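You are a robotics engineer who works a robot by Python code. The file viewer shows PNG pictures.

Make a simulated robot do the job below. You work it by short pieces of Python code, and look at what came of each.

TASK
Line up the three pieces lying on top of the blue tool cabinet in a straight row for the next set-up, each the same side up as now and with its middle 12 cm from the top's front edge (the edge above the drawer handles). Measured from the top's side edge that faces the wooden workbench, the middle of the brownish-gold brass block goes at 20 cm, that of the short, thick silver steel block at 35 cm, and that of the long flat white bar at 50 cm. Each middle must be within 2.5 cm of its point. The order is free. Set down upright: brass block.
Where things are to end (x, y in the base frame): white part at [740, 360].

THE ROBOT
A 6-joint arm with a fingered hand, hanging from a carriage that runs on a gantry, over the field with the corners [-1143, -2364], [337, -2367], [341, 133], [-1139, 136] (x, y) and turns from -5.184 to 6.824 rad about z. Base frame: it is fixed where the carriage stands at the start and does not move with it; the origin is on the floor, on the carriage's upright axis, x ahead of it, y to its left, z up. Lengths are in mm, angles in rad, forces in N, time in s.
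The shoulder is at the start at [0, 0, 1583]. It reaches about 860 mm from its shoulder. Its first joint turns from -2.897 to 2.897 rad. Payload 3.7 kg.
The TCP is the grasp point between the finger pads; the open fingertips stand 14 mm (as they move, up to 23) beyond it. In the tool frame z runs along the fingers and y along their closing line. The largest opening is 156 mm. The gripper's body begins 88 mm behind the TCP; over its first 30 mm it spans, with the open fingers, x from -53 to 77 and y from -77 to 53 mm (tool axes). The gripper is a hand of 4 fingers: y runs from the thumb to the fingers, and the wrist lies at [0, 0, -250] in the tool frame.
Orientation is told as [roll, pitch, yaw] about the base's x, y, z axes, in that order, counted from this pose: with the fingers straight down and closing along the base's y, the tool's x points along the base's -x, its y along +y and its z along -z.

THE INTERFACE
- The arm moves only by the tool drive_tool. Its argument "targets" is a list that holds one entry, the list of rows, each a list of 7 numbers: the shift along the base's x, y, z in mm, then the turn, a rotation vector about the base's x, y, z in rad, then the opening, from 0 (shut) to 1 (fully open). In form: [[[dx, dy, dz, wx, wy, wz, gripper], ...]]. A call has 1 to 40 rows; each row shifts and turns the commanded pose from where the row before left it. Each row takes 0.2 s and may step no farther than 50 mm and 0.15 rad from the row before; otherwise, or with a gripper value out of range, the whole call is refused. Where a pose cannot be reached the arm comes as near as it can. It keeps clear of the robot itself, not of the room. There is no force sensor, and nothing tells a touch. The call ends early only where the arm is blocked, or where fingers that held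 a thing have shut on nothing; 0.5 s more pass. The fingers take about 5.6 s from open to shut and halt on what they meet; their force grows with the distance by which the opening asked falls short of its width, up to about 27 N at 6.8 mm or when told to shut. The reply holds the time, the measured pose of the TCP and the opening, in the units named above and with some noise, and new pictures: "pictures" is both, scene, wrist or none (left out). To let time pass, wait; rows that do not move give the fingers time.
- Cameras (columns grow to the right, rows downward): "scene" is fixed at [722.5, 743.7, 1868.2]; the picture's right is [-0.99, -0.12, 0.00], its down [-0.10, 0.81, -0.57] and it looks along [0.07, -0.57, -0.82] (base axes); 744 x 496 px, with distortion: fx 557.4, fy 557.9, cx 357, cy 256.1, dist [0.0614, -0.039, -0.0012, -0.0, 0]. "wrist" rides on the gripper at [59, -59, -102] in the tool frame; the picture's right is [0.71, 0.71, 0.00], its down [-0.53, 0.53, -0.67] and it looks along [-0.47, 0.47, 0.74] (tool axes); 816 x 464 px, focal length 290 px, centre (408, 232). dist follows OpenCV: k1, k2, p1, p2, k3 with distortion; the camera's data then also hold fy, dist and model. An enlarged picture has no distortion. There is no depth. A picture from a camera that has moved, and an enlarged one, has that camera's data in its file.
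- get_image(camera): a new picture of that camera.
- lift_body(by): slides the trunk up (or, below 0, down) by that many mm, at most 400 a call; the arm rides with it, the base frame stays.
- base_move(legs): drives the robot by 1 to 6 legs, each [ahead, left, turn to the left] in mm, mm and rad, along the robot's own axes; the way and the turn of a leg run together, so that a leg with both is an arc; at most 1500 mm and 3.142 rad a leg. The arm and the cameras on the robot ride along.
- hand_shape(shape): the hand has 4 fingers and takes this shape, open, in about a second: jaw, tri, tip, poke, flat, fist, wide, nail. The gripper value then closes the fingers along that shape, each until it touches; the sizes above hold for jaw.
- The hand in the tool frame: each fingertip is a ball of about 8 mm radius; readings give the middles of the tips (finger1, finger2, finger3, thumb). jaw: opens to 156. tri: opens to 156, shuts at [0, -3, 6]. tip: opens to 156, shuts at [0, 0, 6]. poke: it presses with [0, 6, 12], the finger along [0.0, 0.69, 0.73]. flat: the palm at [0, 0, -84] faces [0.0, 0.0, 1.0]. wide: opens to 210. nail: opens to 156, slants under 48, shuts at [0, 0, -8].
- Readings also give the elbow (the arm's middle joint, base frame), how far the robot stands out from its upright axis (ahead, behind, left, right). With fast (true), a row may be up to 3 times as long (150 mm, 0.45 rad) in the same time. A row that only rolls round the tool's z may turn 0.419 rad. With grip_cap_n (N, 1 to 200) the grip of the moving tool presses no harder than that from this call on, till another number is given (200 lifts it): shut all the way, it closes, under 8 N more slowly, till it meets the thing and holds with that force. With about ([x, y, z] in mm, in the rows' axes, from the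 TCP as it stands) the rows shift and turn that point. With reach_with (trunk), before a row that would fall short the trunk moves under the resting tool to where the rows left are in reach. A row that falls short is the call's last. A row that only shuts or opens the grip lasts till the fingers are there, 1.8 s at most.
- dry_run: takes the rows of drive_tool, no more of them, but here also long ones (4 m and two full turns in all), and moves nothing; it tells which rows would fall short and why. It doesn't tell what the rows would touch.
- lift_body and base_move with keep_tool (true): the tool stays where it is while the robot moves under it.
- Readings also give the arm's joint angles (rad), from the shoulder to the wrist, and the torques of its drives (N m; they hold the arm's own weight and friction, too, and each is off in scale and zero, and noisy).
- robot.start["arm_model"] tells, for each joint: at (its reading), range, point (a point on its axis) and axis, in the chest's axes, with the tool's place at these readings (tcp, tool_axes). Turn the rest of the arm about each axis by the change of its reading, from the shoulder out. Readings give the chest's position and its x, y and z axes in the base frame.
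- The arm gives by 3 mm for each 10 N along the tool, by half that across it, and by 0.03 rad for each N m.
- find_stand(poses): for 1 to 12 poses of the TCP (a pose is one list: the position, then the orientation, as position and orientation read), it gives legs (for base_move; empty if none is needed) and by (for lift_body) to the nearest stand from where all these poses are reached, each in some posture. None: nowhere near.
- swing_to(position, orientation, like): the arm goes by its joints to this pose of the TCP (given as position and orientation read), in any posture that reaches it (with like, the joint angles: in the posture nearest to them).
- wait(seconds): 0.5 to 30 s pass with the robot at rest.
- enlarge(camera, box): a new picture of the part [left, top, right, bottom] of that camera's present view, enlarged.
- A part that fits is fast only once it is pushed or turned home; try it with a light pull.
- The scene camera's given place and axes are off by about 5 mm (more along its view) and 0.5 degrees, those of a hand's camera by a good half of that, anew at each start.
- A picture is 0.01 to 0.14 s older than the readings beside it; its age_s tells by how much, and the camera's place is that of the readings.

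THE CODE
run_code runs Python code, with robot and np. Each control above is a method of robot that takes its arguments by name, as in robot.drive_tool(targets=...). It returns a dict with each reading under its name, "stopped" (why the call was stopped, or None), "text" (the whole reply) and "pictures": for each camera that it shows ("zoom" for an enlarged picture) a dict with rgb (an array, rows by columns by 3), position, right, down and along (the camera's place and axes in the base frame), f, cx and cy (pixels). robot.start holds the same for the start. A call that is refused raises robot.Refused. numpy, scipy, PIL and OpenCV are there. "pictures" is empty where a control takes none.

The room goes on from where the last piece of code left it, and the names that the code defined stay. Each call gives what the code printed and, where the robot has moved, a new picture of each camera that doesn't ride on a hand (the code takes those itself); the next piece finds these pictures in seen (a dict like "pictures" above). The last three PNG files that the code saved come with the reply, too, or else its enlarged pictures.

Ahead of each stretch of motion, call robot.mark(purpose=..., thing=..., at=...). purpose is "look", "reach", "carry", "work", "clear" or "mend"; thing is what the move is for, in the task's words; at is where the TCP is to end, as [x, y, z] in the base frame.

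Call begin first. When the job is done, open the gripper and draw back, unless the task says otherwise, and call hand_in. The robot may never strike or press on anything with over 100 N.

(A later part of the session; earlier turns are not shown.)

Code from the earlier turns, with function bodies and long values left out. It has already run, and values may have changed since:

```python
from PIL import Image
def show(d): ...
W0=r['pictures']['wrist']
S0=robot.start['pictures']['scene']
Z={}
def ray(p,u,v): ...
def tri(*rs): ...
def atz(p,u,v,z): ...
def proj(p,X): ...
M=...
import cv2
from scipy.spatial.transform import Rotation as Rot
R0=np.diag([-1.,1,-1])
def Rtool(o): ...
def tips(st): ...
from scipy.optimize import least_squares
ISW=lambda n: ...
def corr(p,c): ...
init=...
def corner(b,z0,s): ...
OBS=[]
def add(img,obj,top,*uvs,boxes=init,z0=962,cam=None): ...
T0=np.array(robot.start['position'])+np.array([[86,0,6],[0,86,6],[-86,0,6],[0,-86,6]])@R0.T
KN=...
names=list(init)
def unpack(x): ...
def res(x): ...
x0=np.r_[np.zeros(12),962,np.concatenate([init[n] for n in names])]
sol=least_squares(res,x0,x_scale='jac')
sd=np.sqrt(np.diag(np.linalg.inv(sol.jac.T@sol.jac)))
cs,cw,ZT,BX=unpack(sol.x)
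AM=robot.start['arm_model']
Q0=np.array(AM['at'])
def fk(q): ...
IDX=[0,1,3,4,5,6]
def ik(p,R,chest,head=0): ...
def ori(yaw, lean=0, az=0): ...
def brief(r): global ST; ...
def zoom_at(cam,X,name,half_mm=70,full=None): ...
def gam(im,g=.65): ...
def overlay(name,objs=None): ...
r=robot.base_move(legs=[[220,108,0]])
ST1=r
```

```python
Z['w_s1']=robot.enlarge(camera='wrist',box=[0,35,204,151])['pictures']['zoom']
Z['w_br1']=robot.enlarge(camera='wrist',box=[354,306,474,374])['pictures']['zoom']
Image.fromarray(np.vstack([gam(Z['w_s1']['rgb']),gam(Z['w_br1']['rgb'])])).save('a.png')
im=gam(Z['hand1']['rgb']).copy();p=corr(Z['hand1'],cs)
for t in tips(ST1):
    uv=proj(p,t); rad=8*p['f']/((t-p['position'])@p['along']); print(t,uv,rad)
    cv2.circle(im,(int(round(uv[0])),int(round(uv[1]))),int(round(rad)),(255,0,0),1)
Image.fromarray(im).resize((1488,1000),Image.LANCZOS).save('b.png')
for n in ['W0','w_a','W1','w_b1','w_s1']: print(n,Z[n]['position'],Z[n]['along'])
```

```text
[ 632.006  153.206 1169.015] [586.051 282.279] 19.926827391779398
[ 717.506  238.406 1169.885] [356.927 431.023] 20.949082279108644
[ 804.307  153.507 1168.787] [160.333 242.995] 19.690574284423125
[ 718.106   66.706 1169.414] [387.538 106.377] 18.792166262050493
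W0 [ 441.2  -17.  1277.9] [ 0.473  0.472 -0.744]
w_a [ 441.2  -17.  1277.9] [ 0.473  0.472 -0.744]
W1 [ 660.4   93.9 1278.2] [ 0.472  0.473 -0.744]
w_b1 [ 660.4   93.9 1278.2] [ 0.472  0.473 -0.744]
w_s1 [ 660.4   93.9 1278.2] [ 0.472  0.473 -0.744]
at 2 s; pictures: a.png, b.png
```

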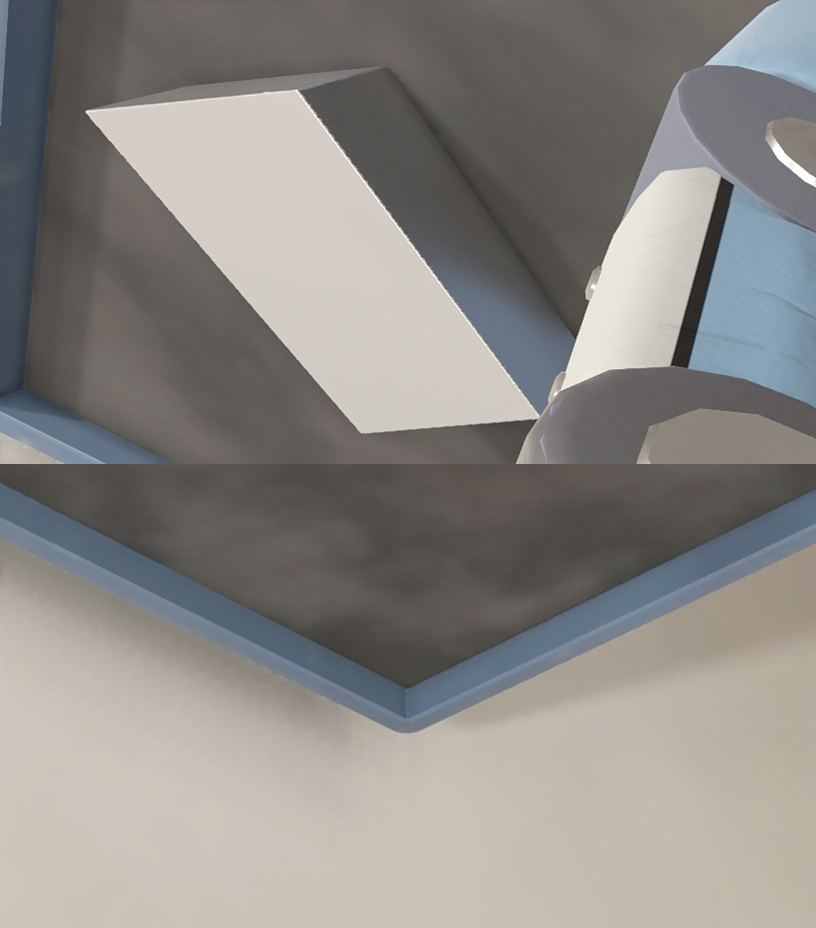

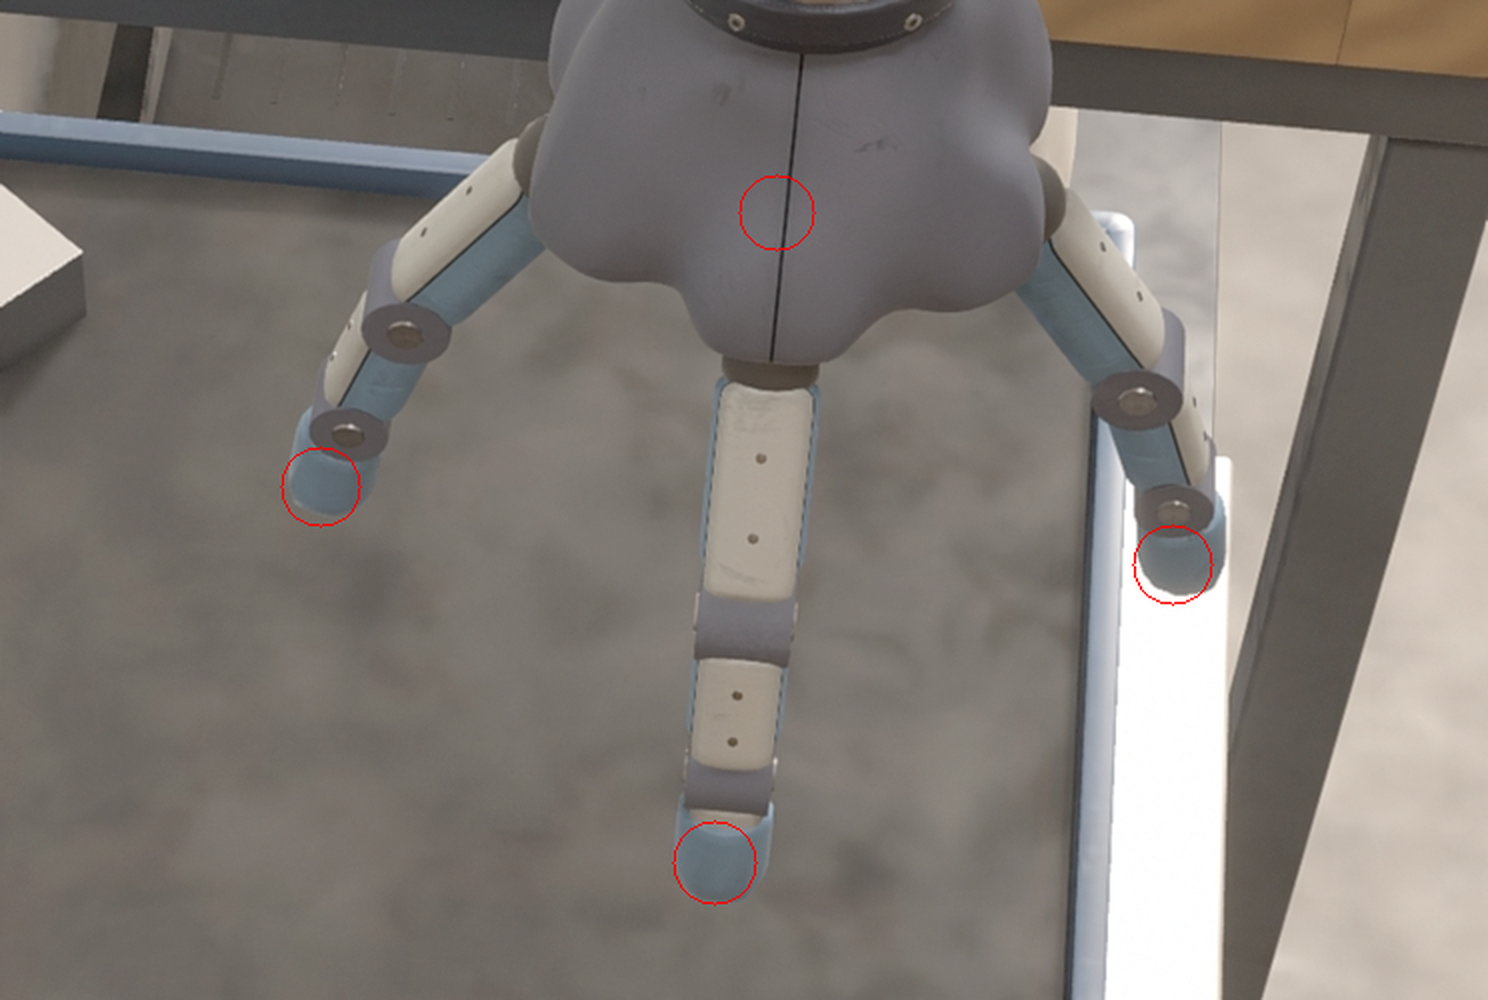

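```python
camf=lambda n: corr(Z[n],cw if ISW(n) else cs)
def add2(img,obj,top,*uvs): add(img,obj,top,*uvs,boxes=BX,z0=ZT,cam=camf)
add2('w_b1','brass',1,(341,199),(520,221),(480,398),(318,380));add2('w_b1','brass',0,(348,95),(507,116))
add2('w_w1','white',1,(213,178),(617,256),(590,338),(206,269));add2('w_w1','white',0,(223,151),(618,228))
add2('w_s1','steel',1,(85,111),(299,90),(539,418),(362,433));add2('w_s1','steel',0,(387,67))
add2('w_s1','cab',0,(23,390));add2('w_br1','cab',0,(407,224));add2('w_br1','cab',1,(407,255))
T1=np.array([718.3,152.4,1176.5])+np.array([[86,0,6],[0,86,6],[-86,0,6],[0,-86,6]])@R0.T
KN+=[('hand1',T1[i],np.array(uv)/2,1.5) for i,uv in enumerate([(1180,558),(722,862),(327,480)])]
def fit():
    global cs,cw,ZT,BX,sol
    names=list(BX);imgs=sorted(set([o[0] for o in OBS]+[k[0] for k in KN]))
    key=lambda n:tuple(np.round(Z[n]['position'],1));views=sorted(set(key(n) for n in imgs if ISW(n)));nb=13+6*len(names)
    def un(x): return x[:6],x[6:12],x[12],{n:x[13+6*i:19+6*i] for i,n in enumerate(names)},x[nb:].reshape(-1,6)
    def res(x):
        cs,cw,z0,bx,vw=un(x);out=[cs/[4,4,7,.007,.007,.007],cw/[2.5,2.5,4,.004,.004,.004],(vw/[1,1,1,.001,.001,.001]).ravel()]
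        C={n:corr(Z[n],cw+vw[views.index(key(n))] if ISW(n) else cs) for n in imgs}
        for img,obj,s,uv in OBS:
            X=corner(bx[obj],z0,s);p=C[img];d=(X-p['position'])@p['along']
            out.append((proj(p,X)-uv)*d/p['f']/(0.7 if obj=='cab' else 0.4))
        for img,X,uv,sg in KN:
            p=C[img];d=(X-p['position'])@p['along'];out.append((proj(p,X)-uv)*d/p['f']/sg/1.3)
        return np.concatenate(out)
    sol=least_squares(res,np.r_[cs,cw,ZT,np.concatenate([BX[n] for n in names]),np.zeros(6*len(views))],x_scale='jac');sd=np.sqrt(np.diag(np.linalg.inv(sol.jac.T@sol.jac)))
    cs,cw,ZT,BX,vw=un(sol.x);print(cs,cw,'top',ZT,sd[12],'rms',np.sqrt(np.mean(sol.fun**2)),np.abs(sol.fun).max());print(vw)
    for n in names: print(n,BX[n],un(sd)[3][n])
fit()
```

```text
[ 2.212  0.599  4.574 -0.008  0.004 -0.002] [ 4.177 -0.085 -2.755 -0.002  0.001  0.001] top 963.5219500429646 1.2169213316214884 rms 0.5770888368286926 1.708124668606278
[[ 0.869  0.728  0.79  -0.     0.    -0.   ]
 [-0.201 -0.742 -0.962  0.    -0.     0.   ]]
cab [850.383 202.161  -0.003 441.622 659.903   9.765] [1.211 1.23  0.002 1.472 2.078 0.367]
brass [781.912 226.131   0.646  49.452  39.347  49.224] [0.985 1.057 0.004 0.279 0.226 0.326]
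steel [946.359 -59.332   0.868  75.365  50.068  25.036] [1.484 1.366 0.004 0.316 0.32  0.296]
white [924.624 249.501  -1.051 119.151  37.693  12.281] [1.381 1.33  0.003 0.441 0.287 0.264]
at 2 s; pictures: none, as the robot has not moved
```

```python
def ease(t): return t*t*(3-2*t)
def rows_from(P,Rs,G):
    return [[*map(float,P[i]-P[i-1]),*map(float,Rot.from_matrix(Rs[i]@Rs[i-1].T).as_rotvec()),float(G[i] if np.ndim(G) else G)] for i in range(1,len(P))]
def slerp(Ra,Rb,t): return Rot.from_rotvec(t*Rot.from_matrix(Rb@Ra.T).as_rotvec()).as_matrix()@Ra
def line(p0,Ra,p1,Rb,n,g):
    ts=ease(np.linspace(0,1,n+1));p0=np.array(p0,float);p1=np.array(p1,float)
    return rows_from([p0+(p1-p0)*t for t in ts],[slerp(Ra,Rb,t) for t in ts],g)
def fkpose(st):
    p,R=fk(np.array(st['joint angles']));H=Rot.from_euler('z',st['robot x, y, heading'][2]).as_matrix()
    return H@p+st['chest position']
rows=line([718.3,152.2,1176.5],ori(0),[782,226,1176.5],ori(.646),8,0.48)
r=robot.drive_tool(targets=[rows],pictures='wrist');brief(r);Z['W2']=r['pictures']['wrist']
if r['stopped'] is None and np.linalg.norm(np.array(r['position'][:2])-[782,226])<4:
    r=robot.lift_body(by=-160);brief(r);print(fkpose(r))
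Z['W3']=robot.get_image(camera='wrist')['pictures']['wrist']
zoom_at('wrist',[782,226,990],'w_b3',50,Z['W3'])
Image.fromarray(np.vstack([overlay('W2'),overlay('W3')])).save('a.png');Image.fromarray(overlay('w_b3')).save('b.png')
```

```text
{'stopped': None, 'time_s': 4.0, 'position': [781.3, 227.5, 1176.5], 'orientation': [-0.002, 0.005, 0.65], 'gripper_width': 73.9, 'fingertips': [[43.5, 0.0, 6.0], [-0.6, 43.1, 5.9], [-42.8, 0.3, 5.7], [0.0, -45.9, 6.4]], 'joint angles': [-0.202, 1.018, 0.0, 0.66, -0.038, -1.679, -1.977], 'joint torques': [-0.93, 19.42, -0.28, 5.4, 0.15, -0.07, 0.07], 'robot x, y, heading': [220.5, 107.4, -0.002], 'chest position': [219.7, 108.0, 1581.8]}
{'stopped': None, 'time_s': 6.4, 'position': [781.8, 227.5, 1017.3], 'orientation': [-0.002, 0.004, 0.647], 'gripper_width': 75.0, 'fingertips': [[44.9, 0.0, 5.3], [0.4, 45.0, 6.4], [-44.7, 0.1, 5.9], [0.0, -45.9, 6.4]], 'joint angles': [-0.204, 1.018, 0.0, 0.665, -0.028, -1.684, -1.984], 'joint torques': [-0.47, 18.56, -0.27, 5.41, -0.07, 0.05, 0.21], 'robot x, y, heading': [220.5, 107.4, -0.002], 'chest position': [219.5, 109.3, 1422.3]}
[ 782.407  225.818 1018.491]
at 6 s; pictures: scene, a.png, b.png
```

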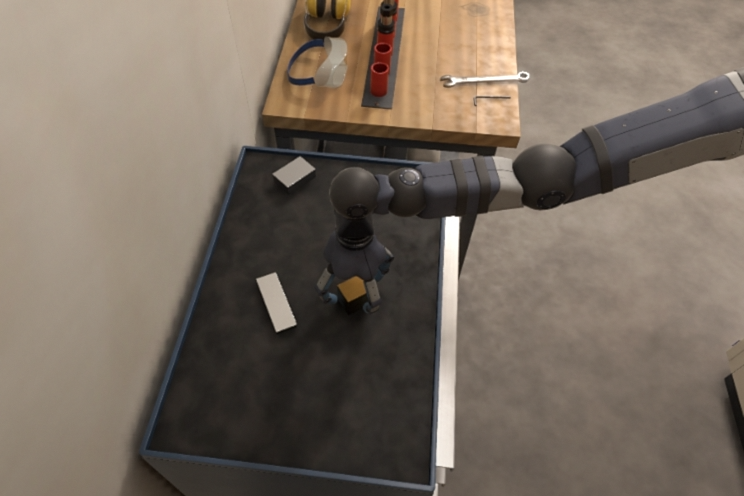

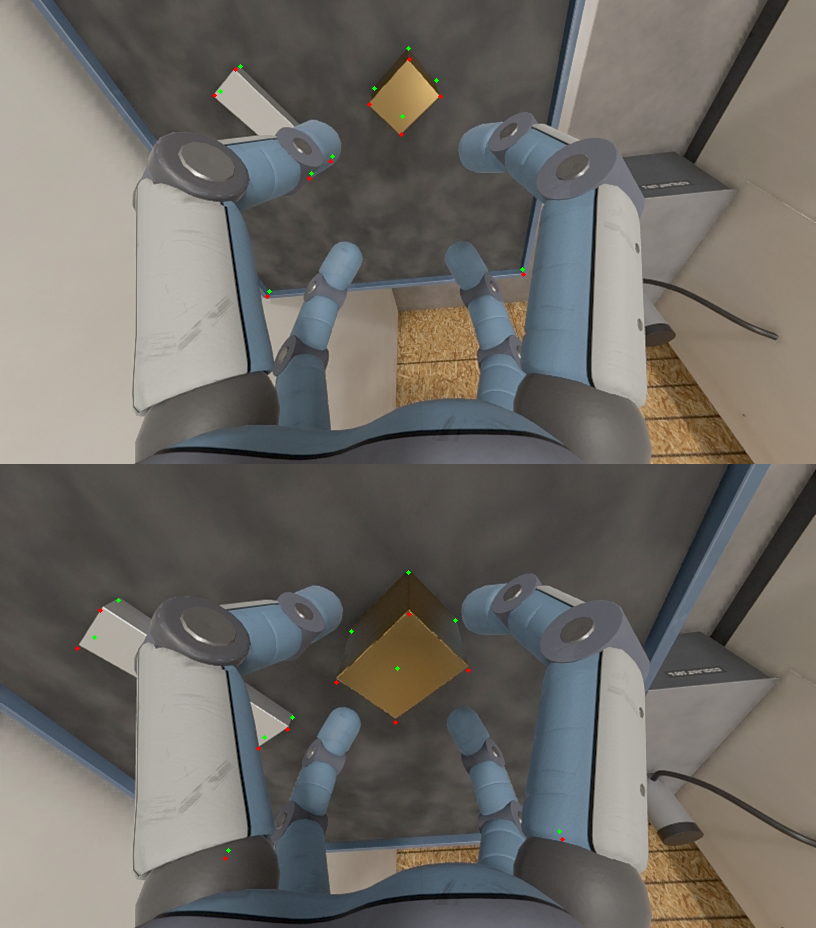

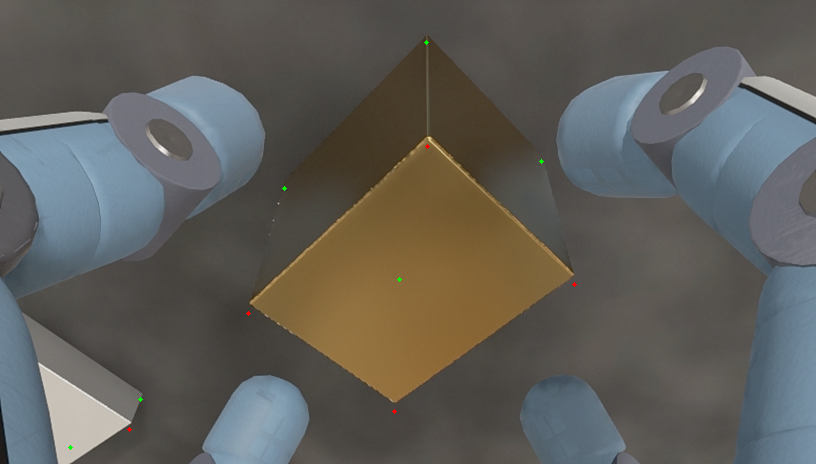

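```python
add2('w_b3','brass',1,(428,136),(574,275),(395,402),(249,303));add2('w_b3','brass',0,(427,35))
add2('w_b3','white',1,(131,422));add2('w_b3','white',0,(143,394))
add2('W3','white',1,(102,143),(78,181));add2('W3','white',0,(117,135))
fit()
robot.mark(purpose='reach',thing='brass block',at=[782,226,998])
rows=line([781.8,227.2,1017.3],ori(.646),[BX['brass'][0],BX['brass'][1],998.5],ori(.646),4,0.48)+[[0,0,0,0,0,0,0.0]]
r=robot.drive_tool(targets=[rows],pictures='wrist');brief(r);Z['W4']=r['pictures']['wrist']
Image.fromarray(overlay('W4')).save('a.png')
```

```text
[ 1.906  0.817  4.748 -0.008  0.004 -0.002] [ 3.955  0.291 -2.932 -0.002  0.001  0.002] top 963.3926893286688 1.1573912689301367 rms 0.5926407817964938 1.7146453361520422
[[ 0.997  0.291  0.905 -0.     0.    -0.   ]
 [-0.235 -1.219 -0.826  0.    -0.     0.   ]
 [-0.128  0.975 -0.262 -0.    -0.     0.   ]]
cab [850.497 201.808  -0.003 441.657 660.007   9.686] [1.063 1.123 0.002 1.287 1.791 0.364]
brass [782.057 225.842   0.644  49.429  39.369  49.101] [0.864 0.942 0.004 0.25  0.204 0.3  ]
steel [946.414 -59.762   0.868  75.392  50.081  24.994] [1.318 1.289 0.004 0.291 0.308 0.292]
white [924.835 249.174  -1.05  119.285  37.757  12.073] [1.202 1.191 0.003 0.391 0.266 0.225]
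{'stopped': None, 'time_s': 9.8, 'position': [783.2, 226.6, 996.4], 'orientation': [-0.002, 0.003, 0.647], 'gripper_width': 40.0, 'fingertips': [[29.9, 0.3, 5.7], [0.8, 24.8, 4.8], [-29.6, 0.2, 5.4], [0.3, -23.8, 5.2]], 'joint angles': [-0.192, 1.031, 0.0, 0.557, -0.103, -1.59, -1.922], 'joint torques': [-1.02, 20.87, -0.06, 5.83, 0.01, -0.41, 0.11], 'robot x, y, heading': [220.5, 107.4, -0.002], 'chest position': [219.5, 109.2, 1422.2]}
at 10 s; pictures: scene, a.png
```

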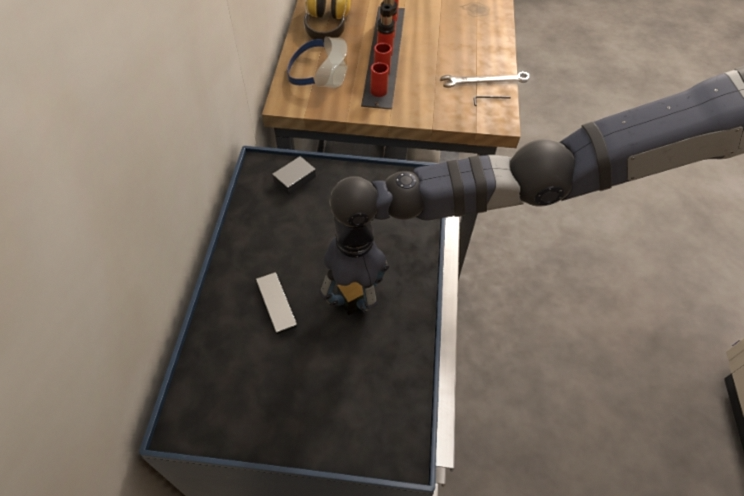

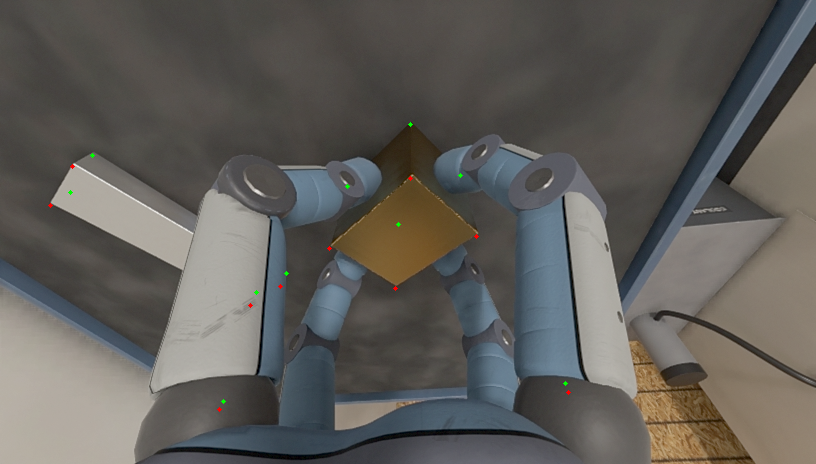

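```python
def arc(p0,Ra,p1,Rb,h,n,g,a=.14,b=.84,up=.3,dn=.66):
    t=np.linspace(0,1,n+1);p0=np.array(p0,float);p1=np.array(p1,float)
    s=ease(np.clip((t-a)/(b-a),0,1));top=max(p0[2],p1[2])+h
    z=p0[2]+(top-p0[2])*ease(np.clip(t/up,0,1))+(p1[2]-top)*ease(np.clip((t-dn)/(1-dn),0,1))
    P=[np.r_[(p0+(p1-p0)*si)[:2],zi] for si,zi in zip(s,z)]
    return rows_from(P,[slerp(Ra,Rb,si) for si in s],g)
rows=arc([782.3,226,997.5],ori(.645),[740,61,997.5],ori(0),35,16,0.0)
d=robot.dry_run(targets=[rows]);print(d['text'])
if d['text'].startswith('every row'):
    robot.mark(purpose='carry',thing='brass block',at=[740,61,997])
    r=robot.drive_tool(targets=[rows],pictures='wrist');brief(r);Z['W5']=r['pictures']['wrist']
    BX0={k:v.copy() for k,v in BX.items()}
    BX['brass2']=np.r_[740,61,0,BX['brass'][3:]]
    zoom_at('wrist',[740,61,985],'w_b5',50,Z['W5']);zoom_at('scene',[740,61,990],'s_b5',70)
    Image.fromarray(np.vstack([overlay('W5',['brass2','steel','white']),overlay('w_b5',['brass2'])])).save('a.png');Image.fromarray(overlay('s_b5',['brass2'])).save('b.png')
```

```text
every row is in reach
fingertips at the last pose, as now bent (base frame): [[709.0, 61.0, 992.0], [739.0, 86.0, 993.0], [768.0, 61.0, 993.0], [740.0, 37.0, 993.0]]
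{'stopped': 'stopped in row 13: the held thing left the tool; the commanded pose is now the measured one', 'time_s': 12.6, 'position': [743.1, 69.1, 1025.8], 'orientation': [0.006, -0.001, 0.026], 'gripper_width': 25.9, 'fingertips': [[17.6, -0.9, 3.6], [-0.1, 13.9, 3.9], [-18.1, 0.5, 3.3], [-0.3, -17.5, 5.4]], 'joint angles': [0.079, 0.785, 0.0, 1.176, 0.014, -1.96, -1.686], 'joint torques': [-0.61, 16.49, -0.31, 5.32, -0.08, -0.1, 0.2], 'robot x, y, heading': [220.5, 107.4, -0.002], 'chest position': [219.6, 109.4, 1422.3]}
at 13 s; pictures: scene, a.png, b.png
```

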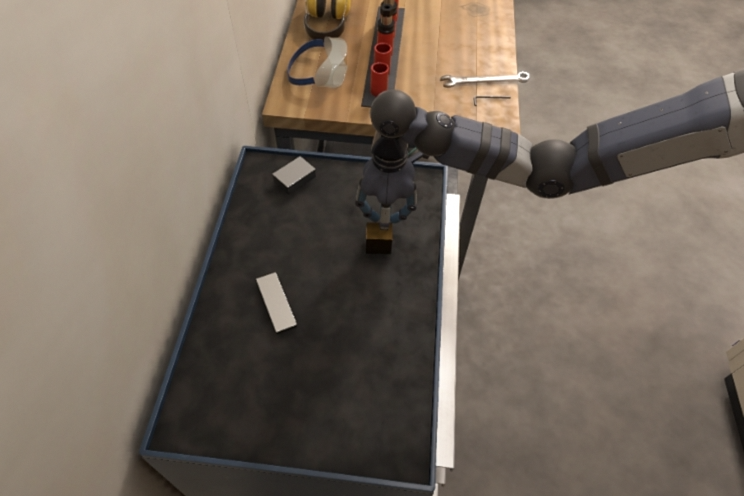

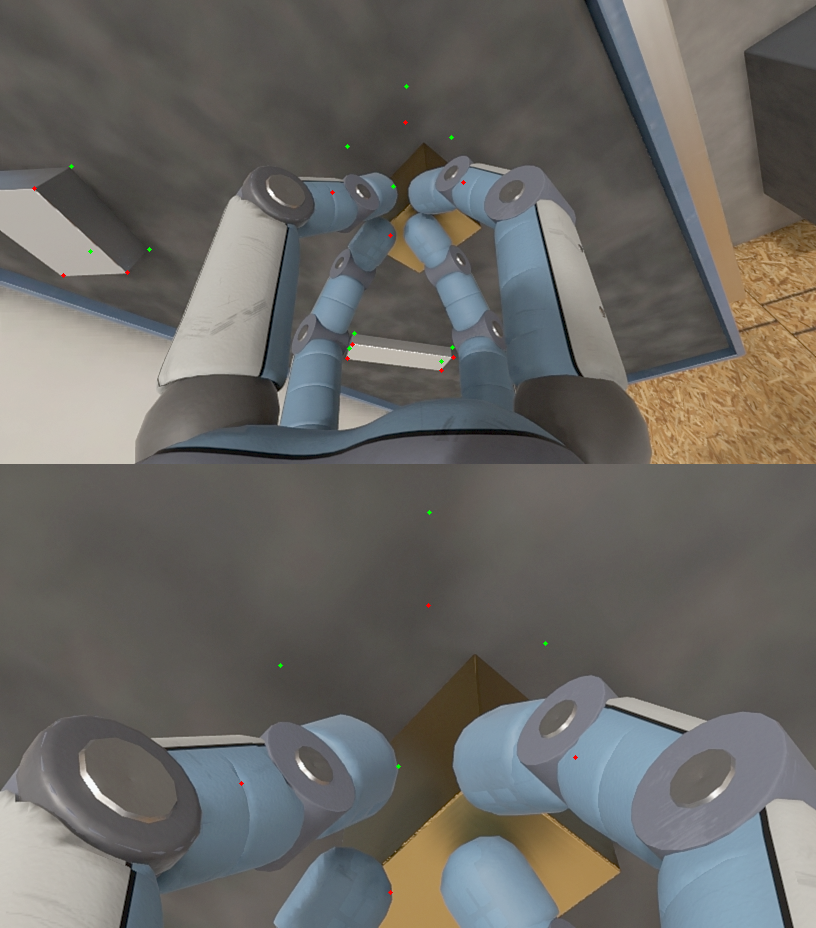

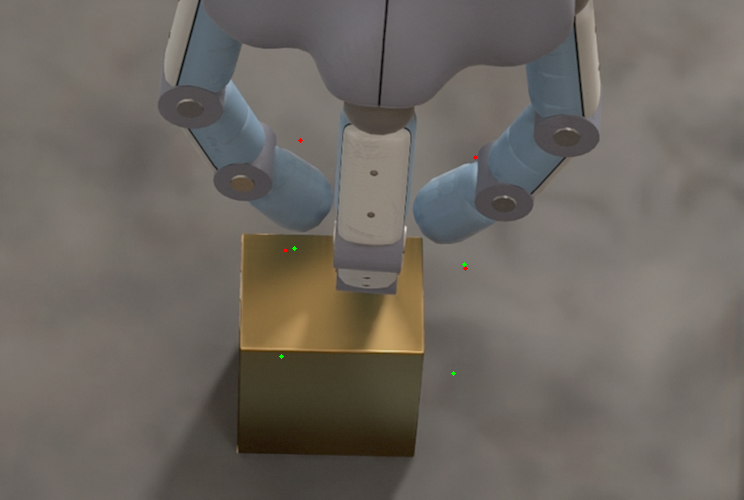

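```python
def fitbox(obs,b0,fixz=True):
    # obs: list of (img, top, uv); returns x,y,yaw,(L,W,H)
    O=[]
    for img,top,uv in obs:
        p=camf(img);s=min([(a,b,top) for a in(-1,1) for b in(-1,1)],key=lambda s:np.linalg.norm(proj(p,corner(b0,ZT,s))-uv));O.append((p,s,np.array(uv)))
    f=lambda b:np.concatenate([(proj(p,corner(b,ZT,s))-uv)*((corner(b,ZT,s)-p['position'])@p['along'])/p['f'] for p,s,uv in O])
    s=least_squares(f,b0);return s.x,np.abs(s.fun).max()
b,e=fitbox([('s_b5',1,(243,234)),('s_b5',1,(423,238)),('s_b5',1,(424,352)),('s_b5',1,(240,349)),('s_b5',0,(238,452)),('s_b5',0,(414,456)),('w_b5',0,(475,190)),('w_b5',1,(620,408))],np.r_[748,95,.1,49.4,39.4,49.1]);print(b,e)
BX['brass2']=b
print(robot.dry_run(targets=[[[0,0,0,0,0,0,.17]]])['text'])
p=camf('W4');im=cv2.resize(gam(Z['W4']['rgb'])[100:400,210:610],None,fx=3,fy=3,interpolation=cv2.INTER_CUBIC)
st=dict(position=[783.2,226.6,996.4],orientation=[-.002,.003,.647],fingertips=[[29.9,0.3,5.7],[0.8,24.8,4.8],[-29.6,0.2,5.4],[0.3,-23.8,5.2]])
for t in tips(st):
    uv=(proj(p,t)-[210,100])*3; rad=24*p['f']/((t-p['position'])@p['along'])
    cv2.circle(im,(int(round(uv[0])),int(round(uv[1]))),int(round(rad)),(255,0,0),1)
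Image.fromarray(im).save('a.png')
zoom_at('scene',[745,75,1030],'s_b6',80);Z['W6']=robot.get_image(camera='wrist')['pictures']['wrist']
Image.fromarray(overlay('s_b6',['brass2'])).save('b.png');Image.fromarray(overlay('W6',['brass2'])).save('c.png')
```

```text
[750.746  93.368   0.097  49.006  39.238  48.927] 0.7845680306235171
every row is in reach
fingertips at the last pose, as now bent (base frame): [[727.0, 68.0, 1017.0], [742.0, 78.0, 1019.0], [755.0, 69.0, 1019.0], [742.0, 60.0, 1019.0]]
at 13 s; pictures: scene, a.png, b.png, c.png
```

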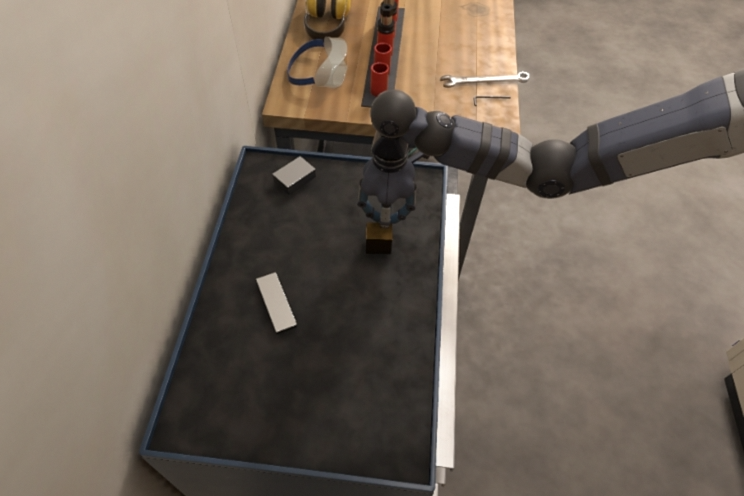

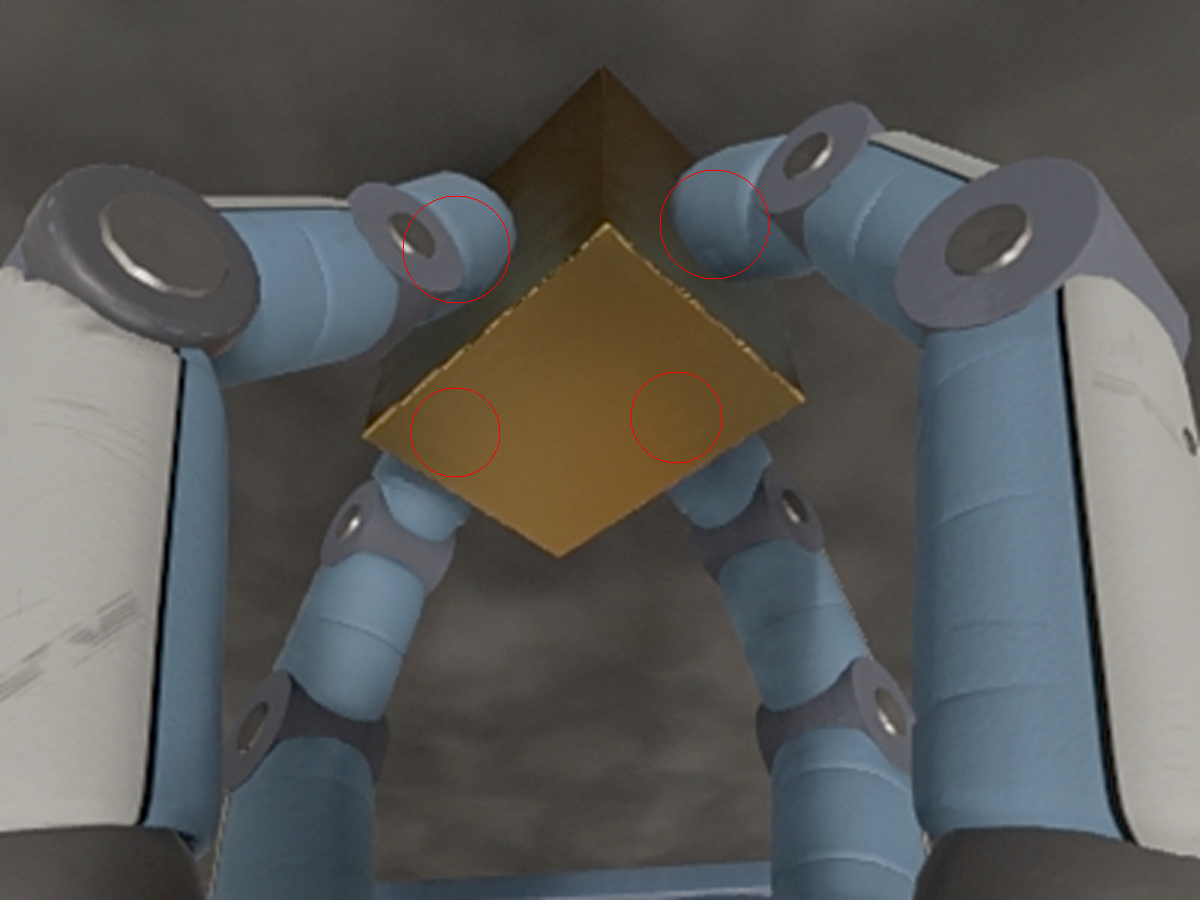

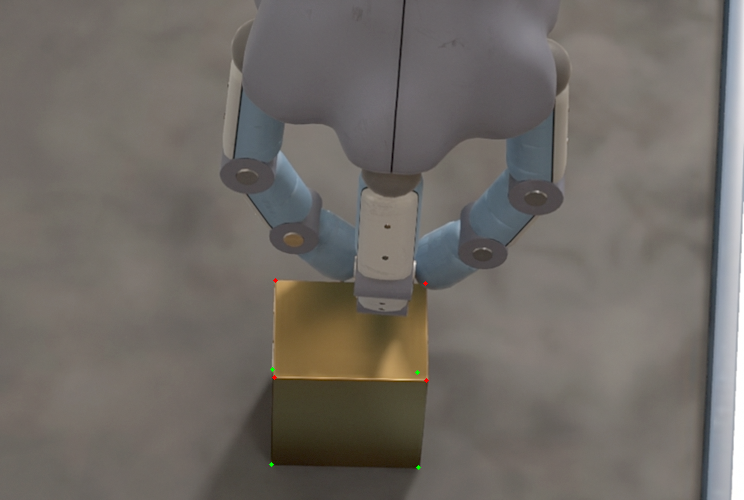

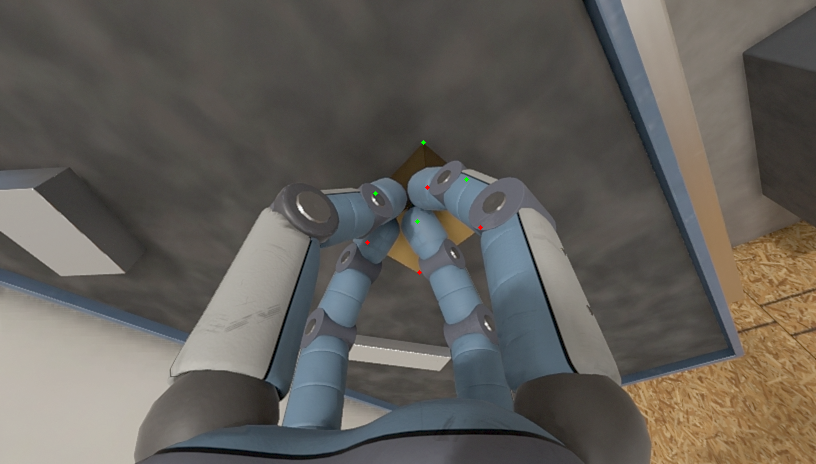

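```python
robot.mark(purpose='mend',thing='brass block',at=[751,93,987])
t=np.linspace(0,1,11);p0=np.array([742.3,69,1025.3]);p1=np.array([750.7,93.4,1033])
P=[np.r_[(p0+(p1-p0)*ease(x))[:2],p0[2]+(p1[2]-p0[2])*ease(min(1,x/.2))] for x in t]
Ra=Rtool([0.004,0,0.022])
rows=rows_from(P,[slerp(Ra,ori(.097),ease(x)) for x in t],0.42)
r=robot.drive_tool(targets=[rows]);brief(r)
if r['stopped'] is None and r['gripper_width']>61:
    rows=line(r['position'],Rtool(r['orientation']),[750.7,93.4,987],ori(.097),5,0.42)+[[0,0,0,0,0,0,0.0]]
    r=robot.drive_tool(targets=[rows],pictures='wrist',grip_cap_n=200);brief(r);Z['W7']=r['pictures']['wrist']
    Z['w_b7']=robot.enlarge(camera='wrist',box=[244,110,572,296])['pictures']['zoom'];zoom_at('scene',[748,85,1000],'s_b7',70)
    Image.fromarray(np.vstack([overlay('W7',['brass2']),overlay('w_b7',['brass2'])])).save('a.png');Image.fromarray(overlay('s_b7',['brass2'])).save('b.png')
```

```text
{'stopped': None, 'time_s': 15.8, 'position': [749.5, 92.4, 1032.5], 'orientation': [0.004, 0.002, 0.103], 'gripper_width': 66.4, 'fingertips': [[40.8, 0.2, 6.0], [0.4, 40.4, 6.4], [-40.9, -0.2, 5.4], [-0.5, -40.7, 5.7]], 'joint angles': [0.033, 0.817, 0.0, 1.143, 0.005, -1.96, -1.71], 'joint torques': [-0.89, 17.14, -0.35, 5.19, -0.01, -0.16, 0.08], 'robot x, y, heading': [220.5, 107.4, -0.002], 'chest position': [219.5, 109.3, 1422.2]}
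{'stopped': None, 'time_s': 19.9, 'position': [749.5, 95.2, 987.3], 'orientation': [0.002, 0.002, 0.094], 'gripper_width': 41.7, 'fingertips': [[29.1, 0.4, 5.4], [0.7, 24.0, 4.3], [-29.8, 0.4, 5.6], [0.0, -25.4, 5.4]], 'joint angles': [0.028, 0.784, 0.0, 1.037, 0.009, -1.822, -1.702], 'joint torques': [-0.61, 19.06, 0.43, 6.98, 0.05, -0.23, 0.13], 'robot x, y, heading': [220.5, 107.4, -0.002], 'chest position': [219.3, 109.3, 1422.1]}
at 20 s; pictures: scene, a.png, b.png
```

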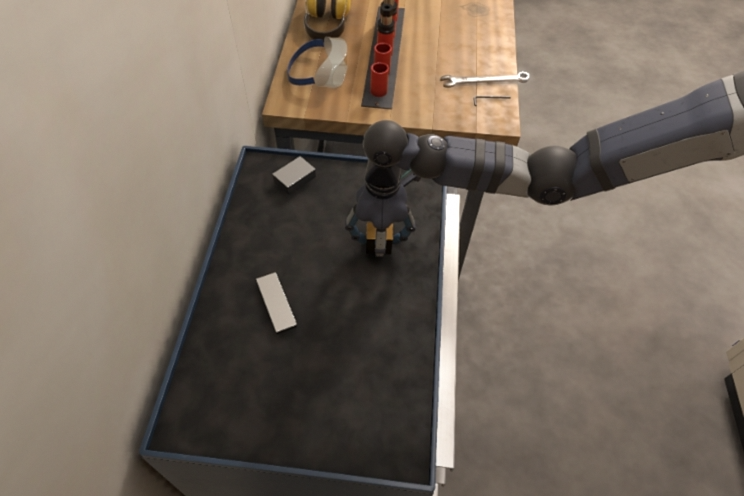

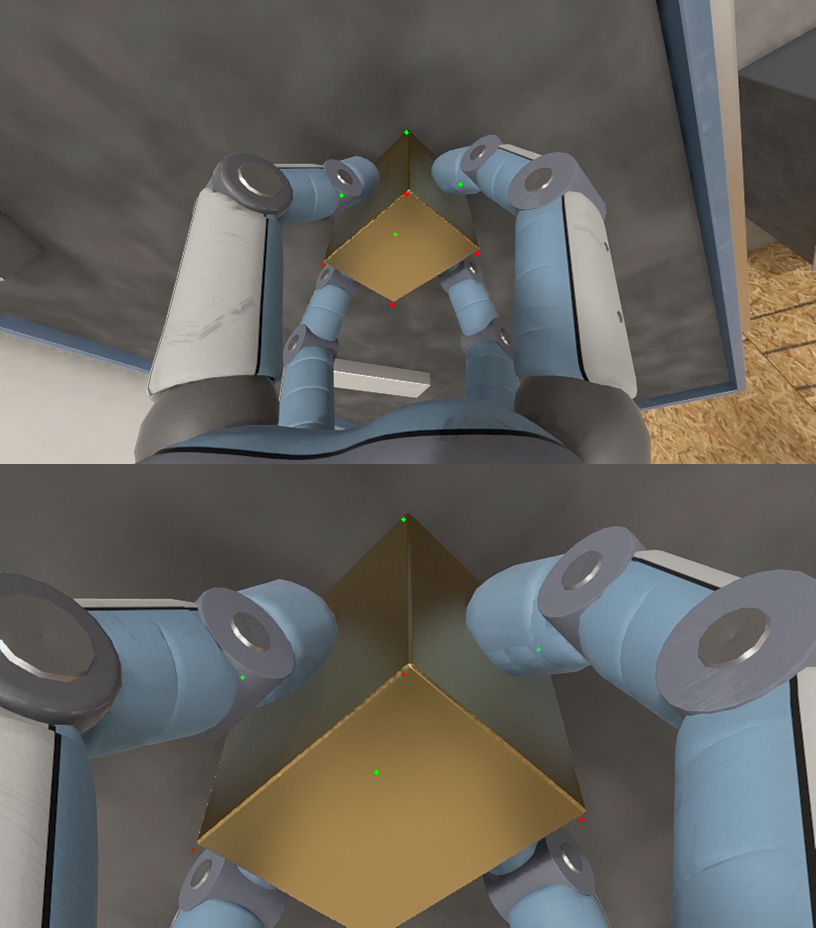

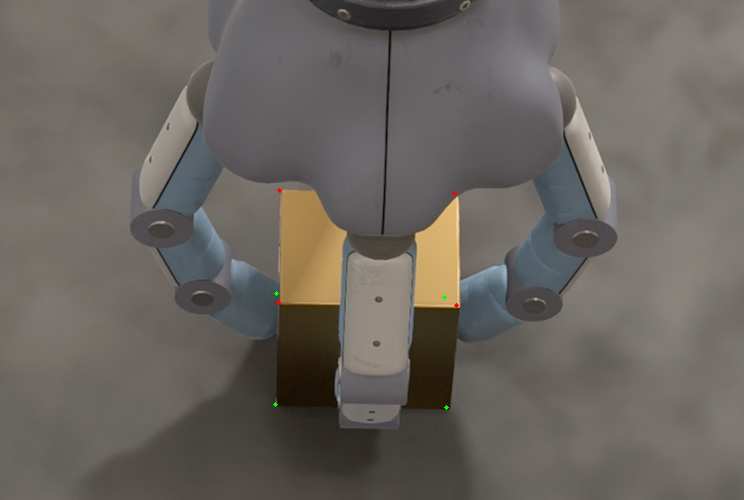

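```python
robot.mark(purpose='carry',thing='brass block',at=[740,61,987])
t=np.linspace(0,1,7);p0=np.array([750.2,93.6,987.]);p1=np.array([740,61,999.])
sx=lambda x:ease(np.clip((x-.2)/.8,0,1))
P=[np.r_[(p0+(p1-p0)*sx(x))[:2],p0[2]+(p1[2]-p0[2])*ease(min(1,x/.5))] for x in t]
rows=rows_from(P,[slerp(ori(.097),ori(0),sx(x)) for x in t],0.0)
r=robot.drive_tool(targets=[rows],pictures='wrist');brief(r);Z['W8']=r['pictures']['wrist']
Z['W8b']=robot.get_image(camera='wrist')['pictures']['wrist']
Z['w_b8']=robot.enlarge(camera='wrist',box=[244,110,572,296])['pictures']['zoom'];zoom_at('scene',[740,61,1000],'s_b8',70)
Z['W8c']=robot.get_image(camera='wrist')['pictures']['wrist']
BX['brass2']=np.r_[740,61,0,BX['brass'][3:]]
crop=lambda n:cv2.resize(gam(Z[n]['rgb'])[100:330,280:530],None,fx=2,fy=2,interpolation=cv2.INTER_CUBIC)
Image.fromarray(np.vstack([np.hstack([crop('W7'),crop('W8')]),np.hstack([crop('W8b'),crop('W8c')])])).save('a.png');Image.fromarray(overlay('s_b8',['brass2'])).save('b.png');Image.fromarray(overlay('w_b8',['brass2'])).save('c.png')
```

```text
{'stopped': None, 'time_s': 22.1, 'position': [742.7, 60.8, 1000.4], 'orientation': [-0.004, -0.005, 0.0], 'gripper_width': 41.7, 'fingertips': [[29.1, 0.4, 5.4], [0.7, 24.0, 4.3], [-29.8, 0.4, 5.6], [0.0, -25.4, 5.4]], 'joint angles': [0.093, 0.764, 0.0, 1.121, -0.009, -1.88, -1.653], 'joint torques': [-0.52, 21.73, -0.57, 8.15, -0.1, -0.15, 0.19], 'robot x, y, heading': [220.5, 107.4, -0.002], 'chest position': [219.2, 109.3, 1422.2]}
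at 22 s; pictures: scene, a.png, b.png, c.png
```

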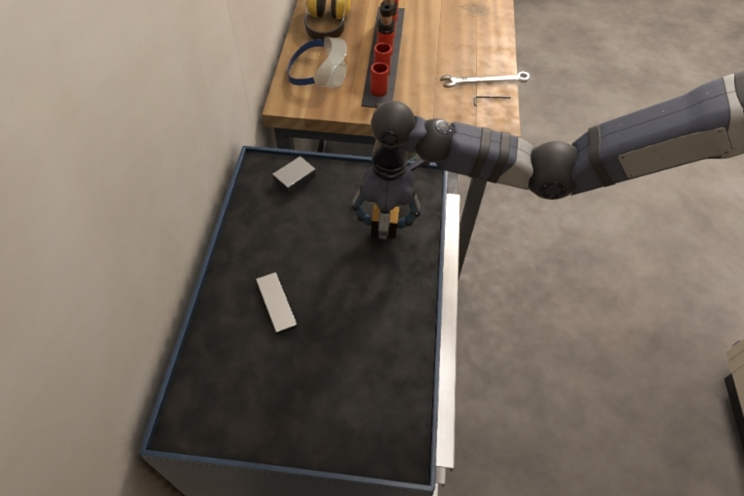

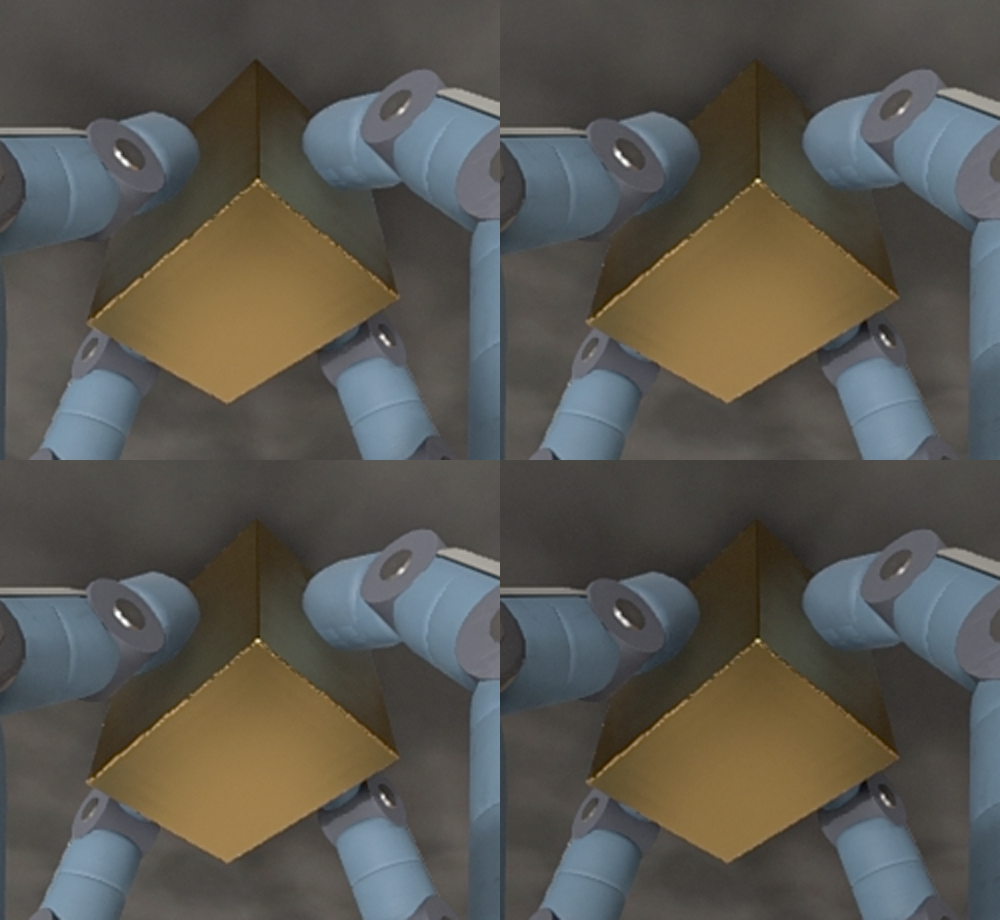

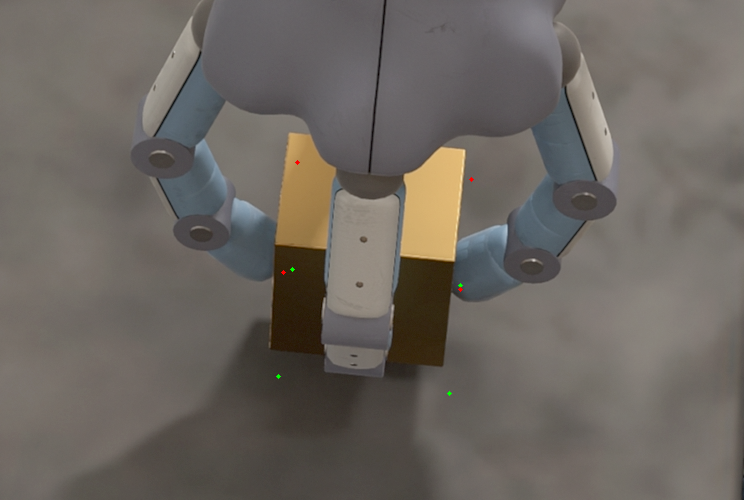

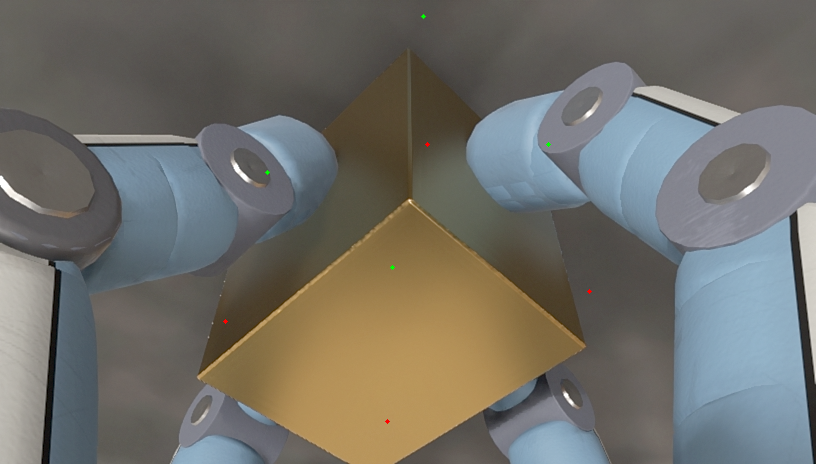

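```python
robot.mark(purpose='carry',thing='brass block',at=[740,61,986])
rows=line([742,61,1000.4],ori(0),[740,61,985.9],ori(0),4,0.0)
r=robot.drive_tool(targets=[rows]);brief(r)
robot.mark(purpose='clear',thing='brass block',at=[740,61,1035])
r=robot.drive_tool(targets=[[[0,0,0,0,0,0,0.42]]],pictures='wrist');brief(r);Z['W9']=r['pictures']['wrist']
zoom_at('scene',[740,61,1000],'s_b9',70)
Image.fromarray(overlay('W9',['brass2'])).save('a.png');Image.fromarray(overlay('s_b9',['brass2'])).save('b.png')
# plan the way to the steel block
def rz(a): return Rot.from_euler('z',a).as_matrix()
def leg(b0,b1):
    th=b1[2]-b0[2];d=rz(-b0[2])[:2,:2]@(np.array(b1[:2])-b0[:2])
    V=np.array([[np.sin(th),-(1-np.cos(th))],[1-np.cos(th),np.sin(th)]])/th if abs(th)>1e-6 else np.eye(2)
    return [*map(float,np.linalg.solve(V,d)),float(th)]
B1=np.array([220,108.3,-0.002]);B2=np.array([338,-170,0.34])
azs=np.arctan2(-59.8+170,946.4-338);LS=0.10
Rs=ori(.868,LS,azs);ps=np.r_[BX['steel'][:2],ZT+13.8]-6*Rs[:,2];print(ps)
pa=rz(B1[2]-B2[2])@(ps-np.r_[B2[:2],0])+np.r_[B1[:2],0];pa[2]=ps[2]+105;Ra=rz(B1[2]-B2[2])@Rs
print(pa,leg(B1,B2),ik(ps,Rs,np.r_[B2[:2],1342],B2[2]))
Rp=rz(np.pi/2-.868)@Rs
for z in [983,997,1015]: print(ik([740,211,z],Rp,np.r_[B2[:2],1342],B2[2]))
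p0=np.array(r['position']);t=np.linspace(0,1,13);s=ease(np.clip((t-.36)/.64,0,1))
zz=p0[2]+(1034-p0[2])*ease(np.clip(t/.45,0,1))+(pa[2]-1034)*ease(np.clip((t-.3)/.7,0,1))
P=[np.r_[(p0+(pa-p0)*si)[:2],zi] for si,zi in zip(s,zz)];RR=[slerp(ori(0),Ra,si) for si in s]
for p,R in zip(P,RR): print(p,ik(p,R,np.r_[B1[:2],1422.2])[0])
rows_up=rows_from(P,RR,0.61);print(robot.dry_run(targets=[rows_up])['text'])
```

```text
{'stopped': None, 'time_s': 23.1, 'position': [740.2, 62.9, 987.1], 'orientation': [-0.002, -0.005, 0.0], 'gripper_width': 41.7, 'fingertips': [[29.1, 0.4, 5.4], [0.7, 24.0, 4.3], [-29.8, 0.4, 5.6], [0.0, -25.4, 5.4]], 'joint angles': [0.093, 0.749, 0.0, 1.103, -0.007, -1.848, -1.655], 'joint torques': [-0.19, 16.84, 0.6, 6.44, 0.12, 0.25, 0.11], 'robot x, y, heading': [220.5, 107.4, -0.002], 'chest position': [219.3, 109.3, 1422.4]}
{'stopped': None, 'time_s': 25.5, 'position': [740.6, 61.5, 985.3], 'orientation': [-0.004, -0.005, 0.0], 'gripper_width': 64.3, 'fingertips': [[40.0, -0.5, 7.1], [1.0, 40.4, 8.0], [-40.0, -0.3, 7.1], [-0.4, -41.2, 6.3]], 'joint angles': [0.093, 0.742, 0.0, 1.108, -0.01, -1.845, -1.653], 'joint torques': [-0.03, 16.05, -0.33, 5.5, 0.03, -0.16, 0.05], 'robot x, y, heading': [220.5, 107.4, -0.002], 'chest position': [219.4, 109.3, 1422.2]}
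[945.825 -59.869 983.163]
[ 829.558    8.206 1088.163] [69.84968694666574, -295.6209991686012, 0.342] (array([ 0.161,  1.158,  0.523,  0.001, -1.581, -2.26 ]), np.float64(0.0), np.float64(602.9))
(array([-0.418,  0.843,  1.201,  0.034, -1.945, -2.415]), np.float64(0.0), np.float64(540.5))
(array([-0.417,  0.86 ,  1.22 ,  0.031, -1.981, -2.413]), np.float64(0.0), np.float64(537.8))
(array([-0.417,  0.885,  1.241,  0.029, -2.026, -2.41 ]), np.float64(0.0), np.float64(534.9))
[740.6  61.5 985.3] [ 0.09   0.752  1.09   0.    -1.842 -1.661]
[740.6    61.5   989.692] [ 0.09   0.754  1.102  0.    -1.856 -1.661]
[ 740.6     61.5   1000.393] [ 0.09   0.761  1.129  0.    -1.89  -1.661]
[ 740.6     61.5   1013.692] [ 0.09   0.772  1.159  0.    -1.931 -1.661]
[ 740.6     61.5   1026.234] [ 0.09   0.783  1.185  0.    -1.968 -1.661]
[ 742.569   60.321 1037.25 ] [ 0.091  0.799  1.195 -0.002 -1.992 -1.672]
[ 751.508   54.965 1044.738] [ 0.1    0.831  1.158 -0.009 -1.977 -1.727]
[ 765.538   46.56  1053.437] [ 0.112  0.879  1.091 -0.018 -1.943 -1.813]
[ 782.301   36.517 1063.014] [ 0.127  0.94   0.998 -0.026 -1.892 -1.919]
[ 799.441   26.249 1072.372] [ 0.141  1.008  0.887 -0.029 -1.829 -2.032]
[ 814.602   17.166 1080.413] [ 0.153  1.077  0.766 -0.024 -1.76  -2.138]
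[ 825.426   10.681 1086.043] [ 0.161  1.136  0.656 -0.011 -1.697 -2.222]
[ 829.558    8.206 1088.163] [ 0.163  1.163  0.605  0.    -1.668 -2.26 ]
every row is in reach
fingertips at the last pose, as now bent (base frame): [[794.0, -12.0, 1078.0], [808.0, 43.0, 1078.0], [863.0, 28.0, 1084.0], [849.0, -28.0, 1085.0]]
at 25 s; pictures: scene, a.png, b.png
```

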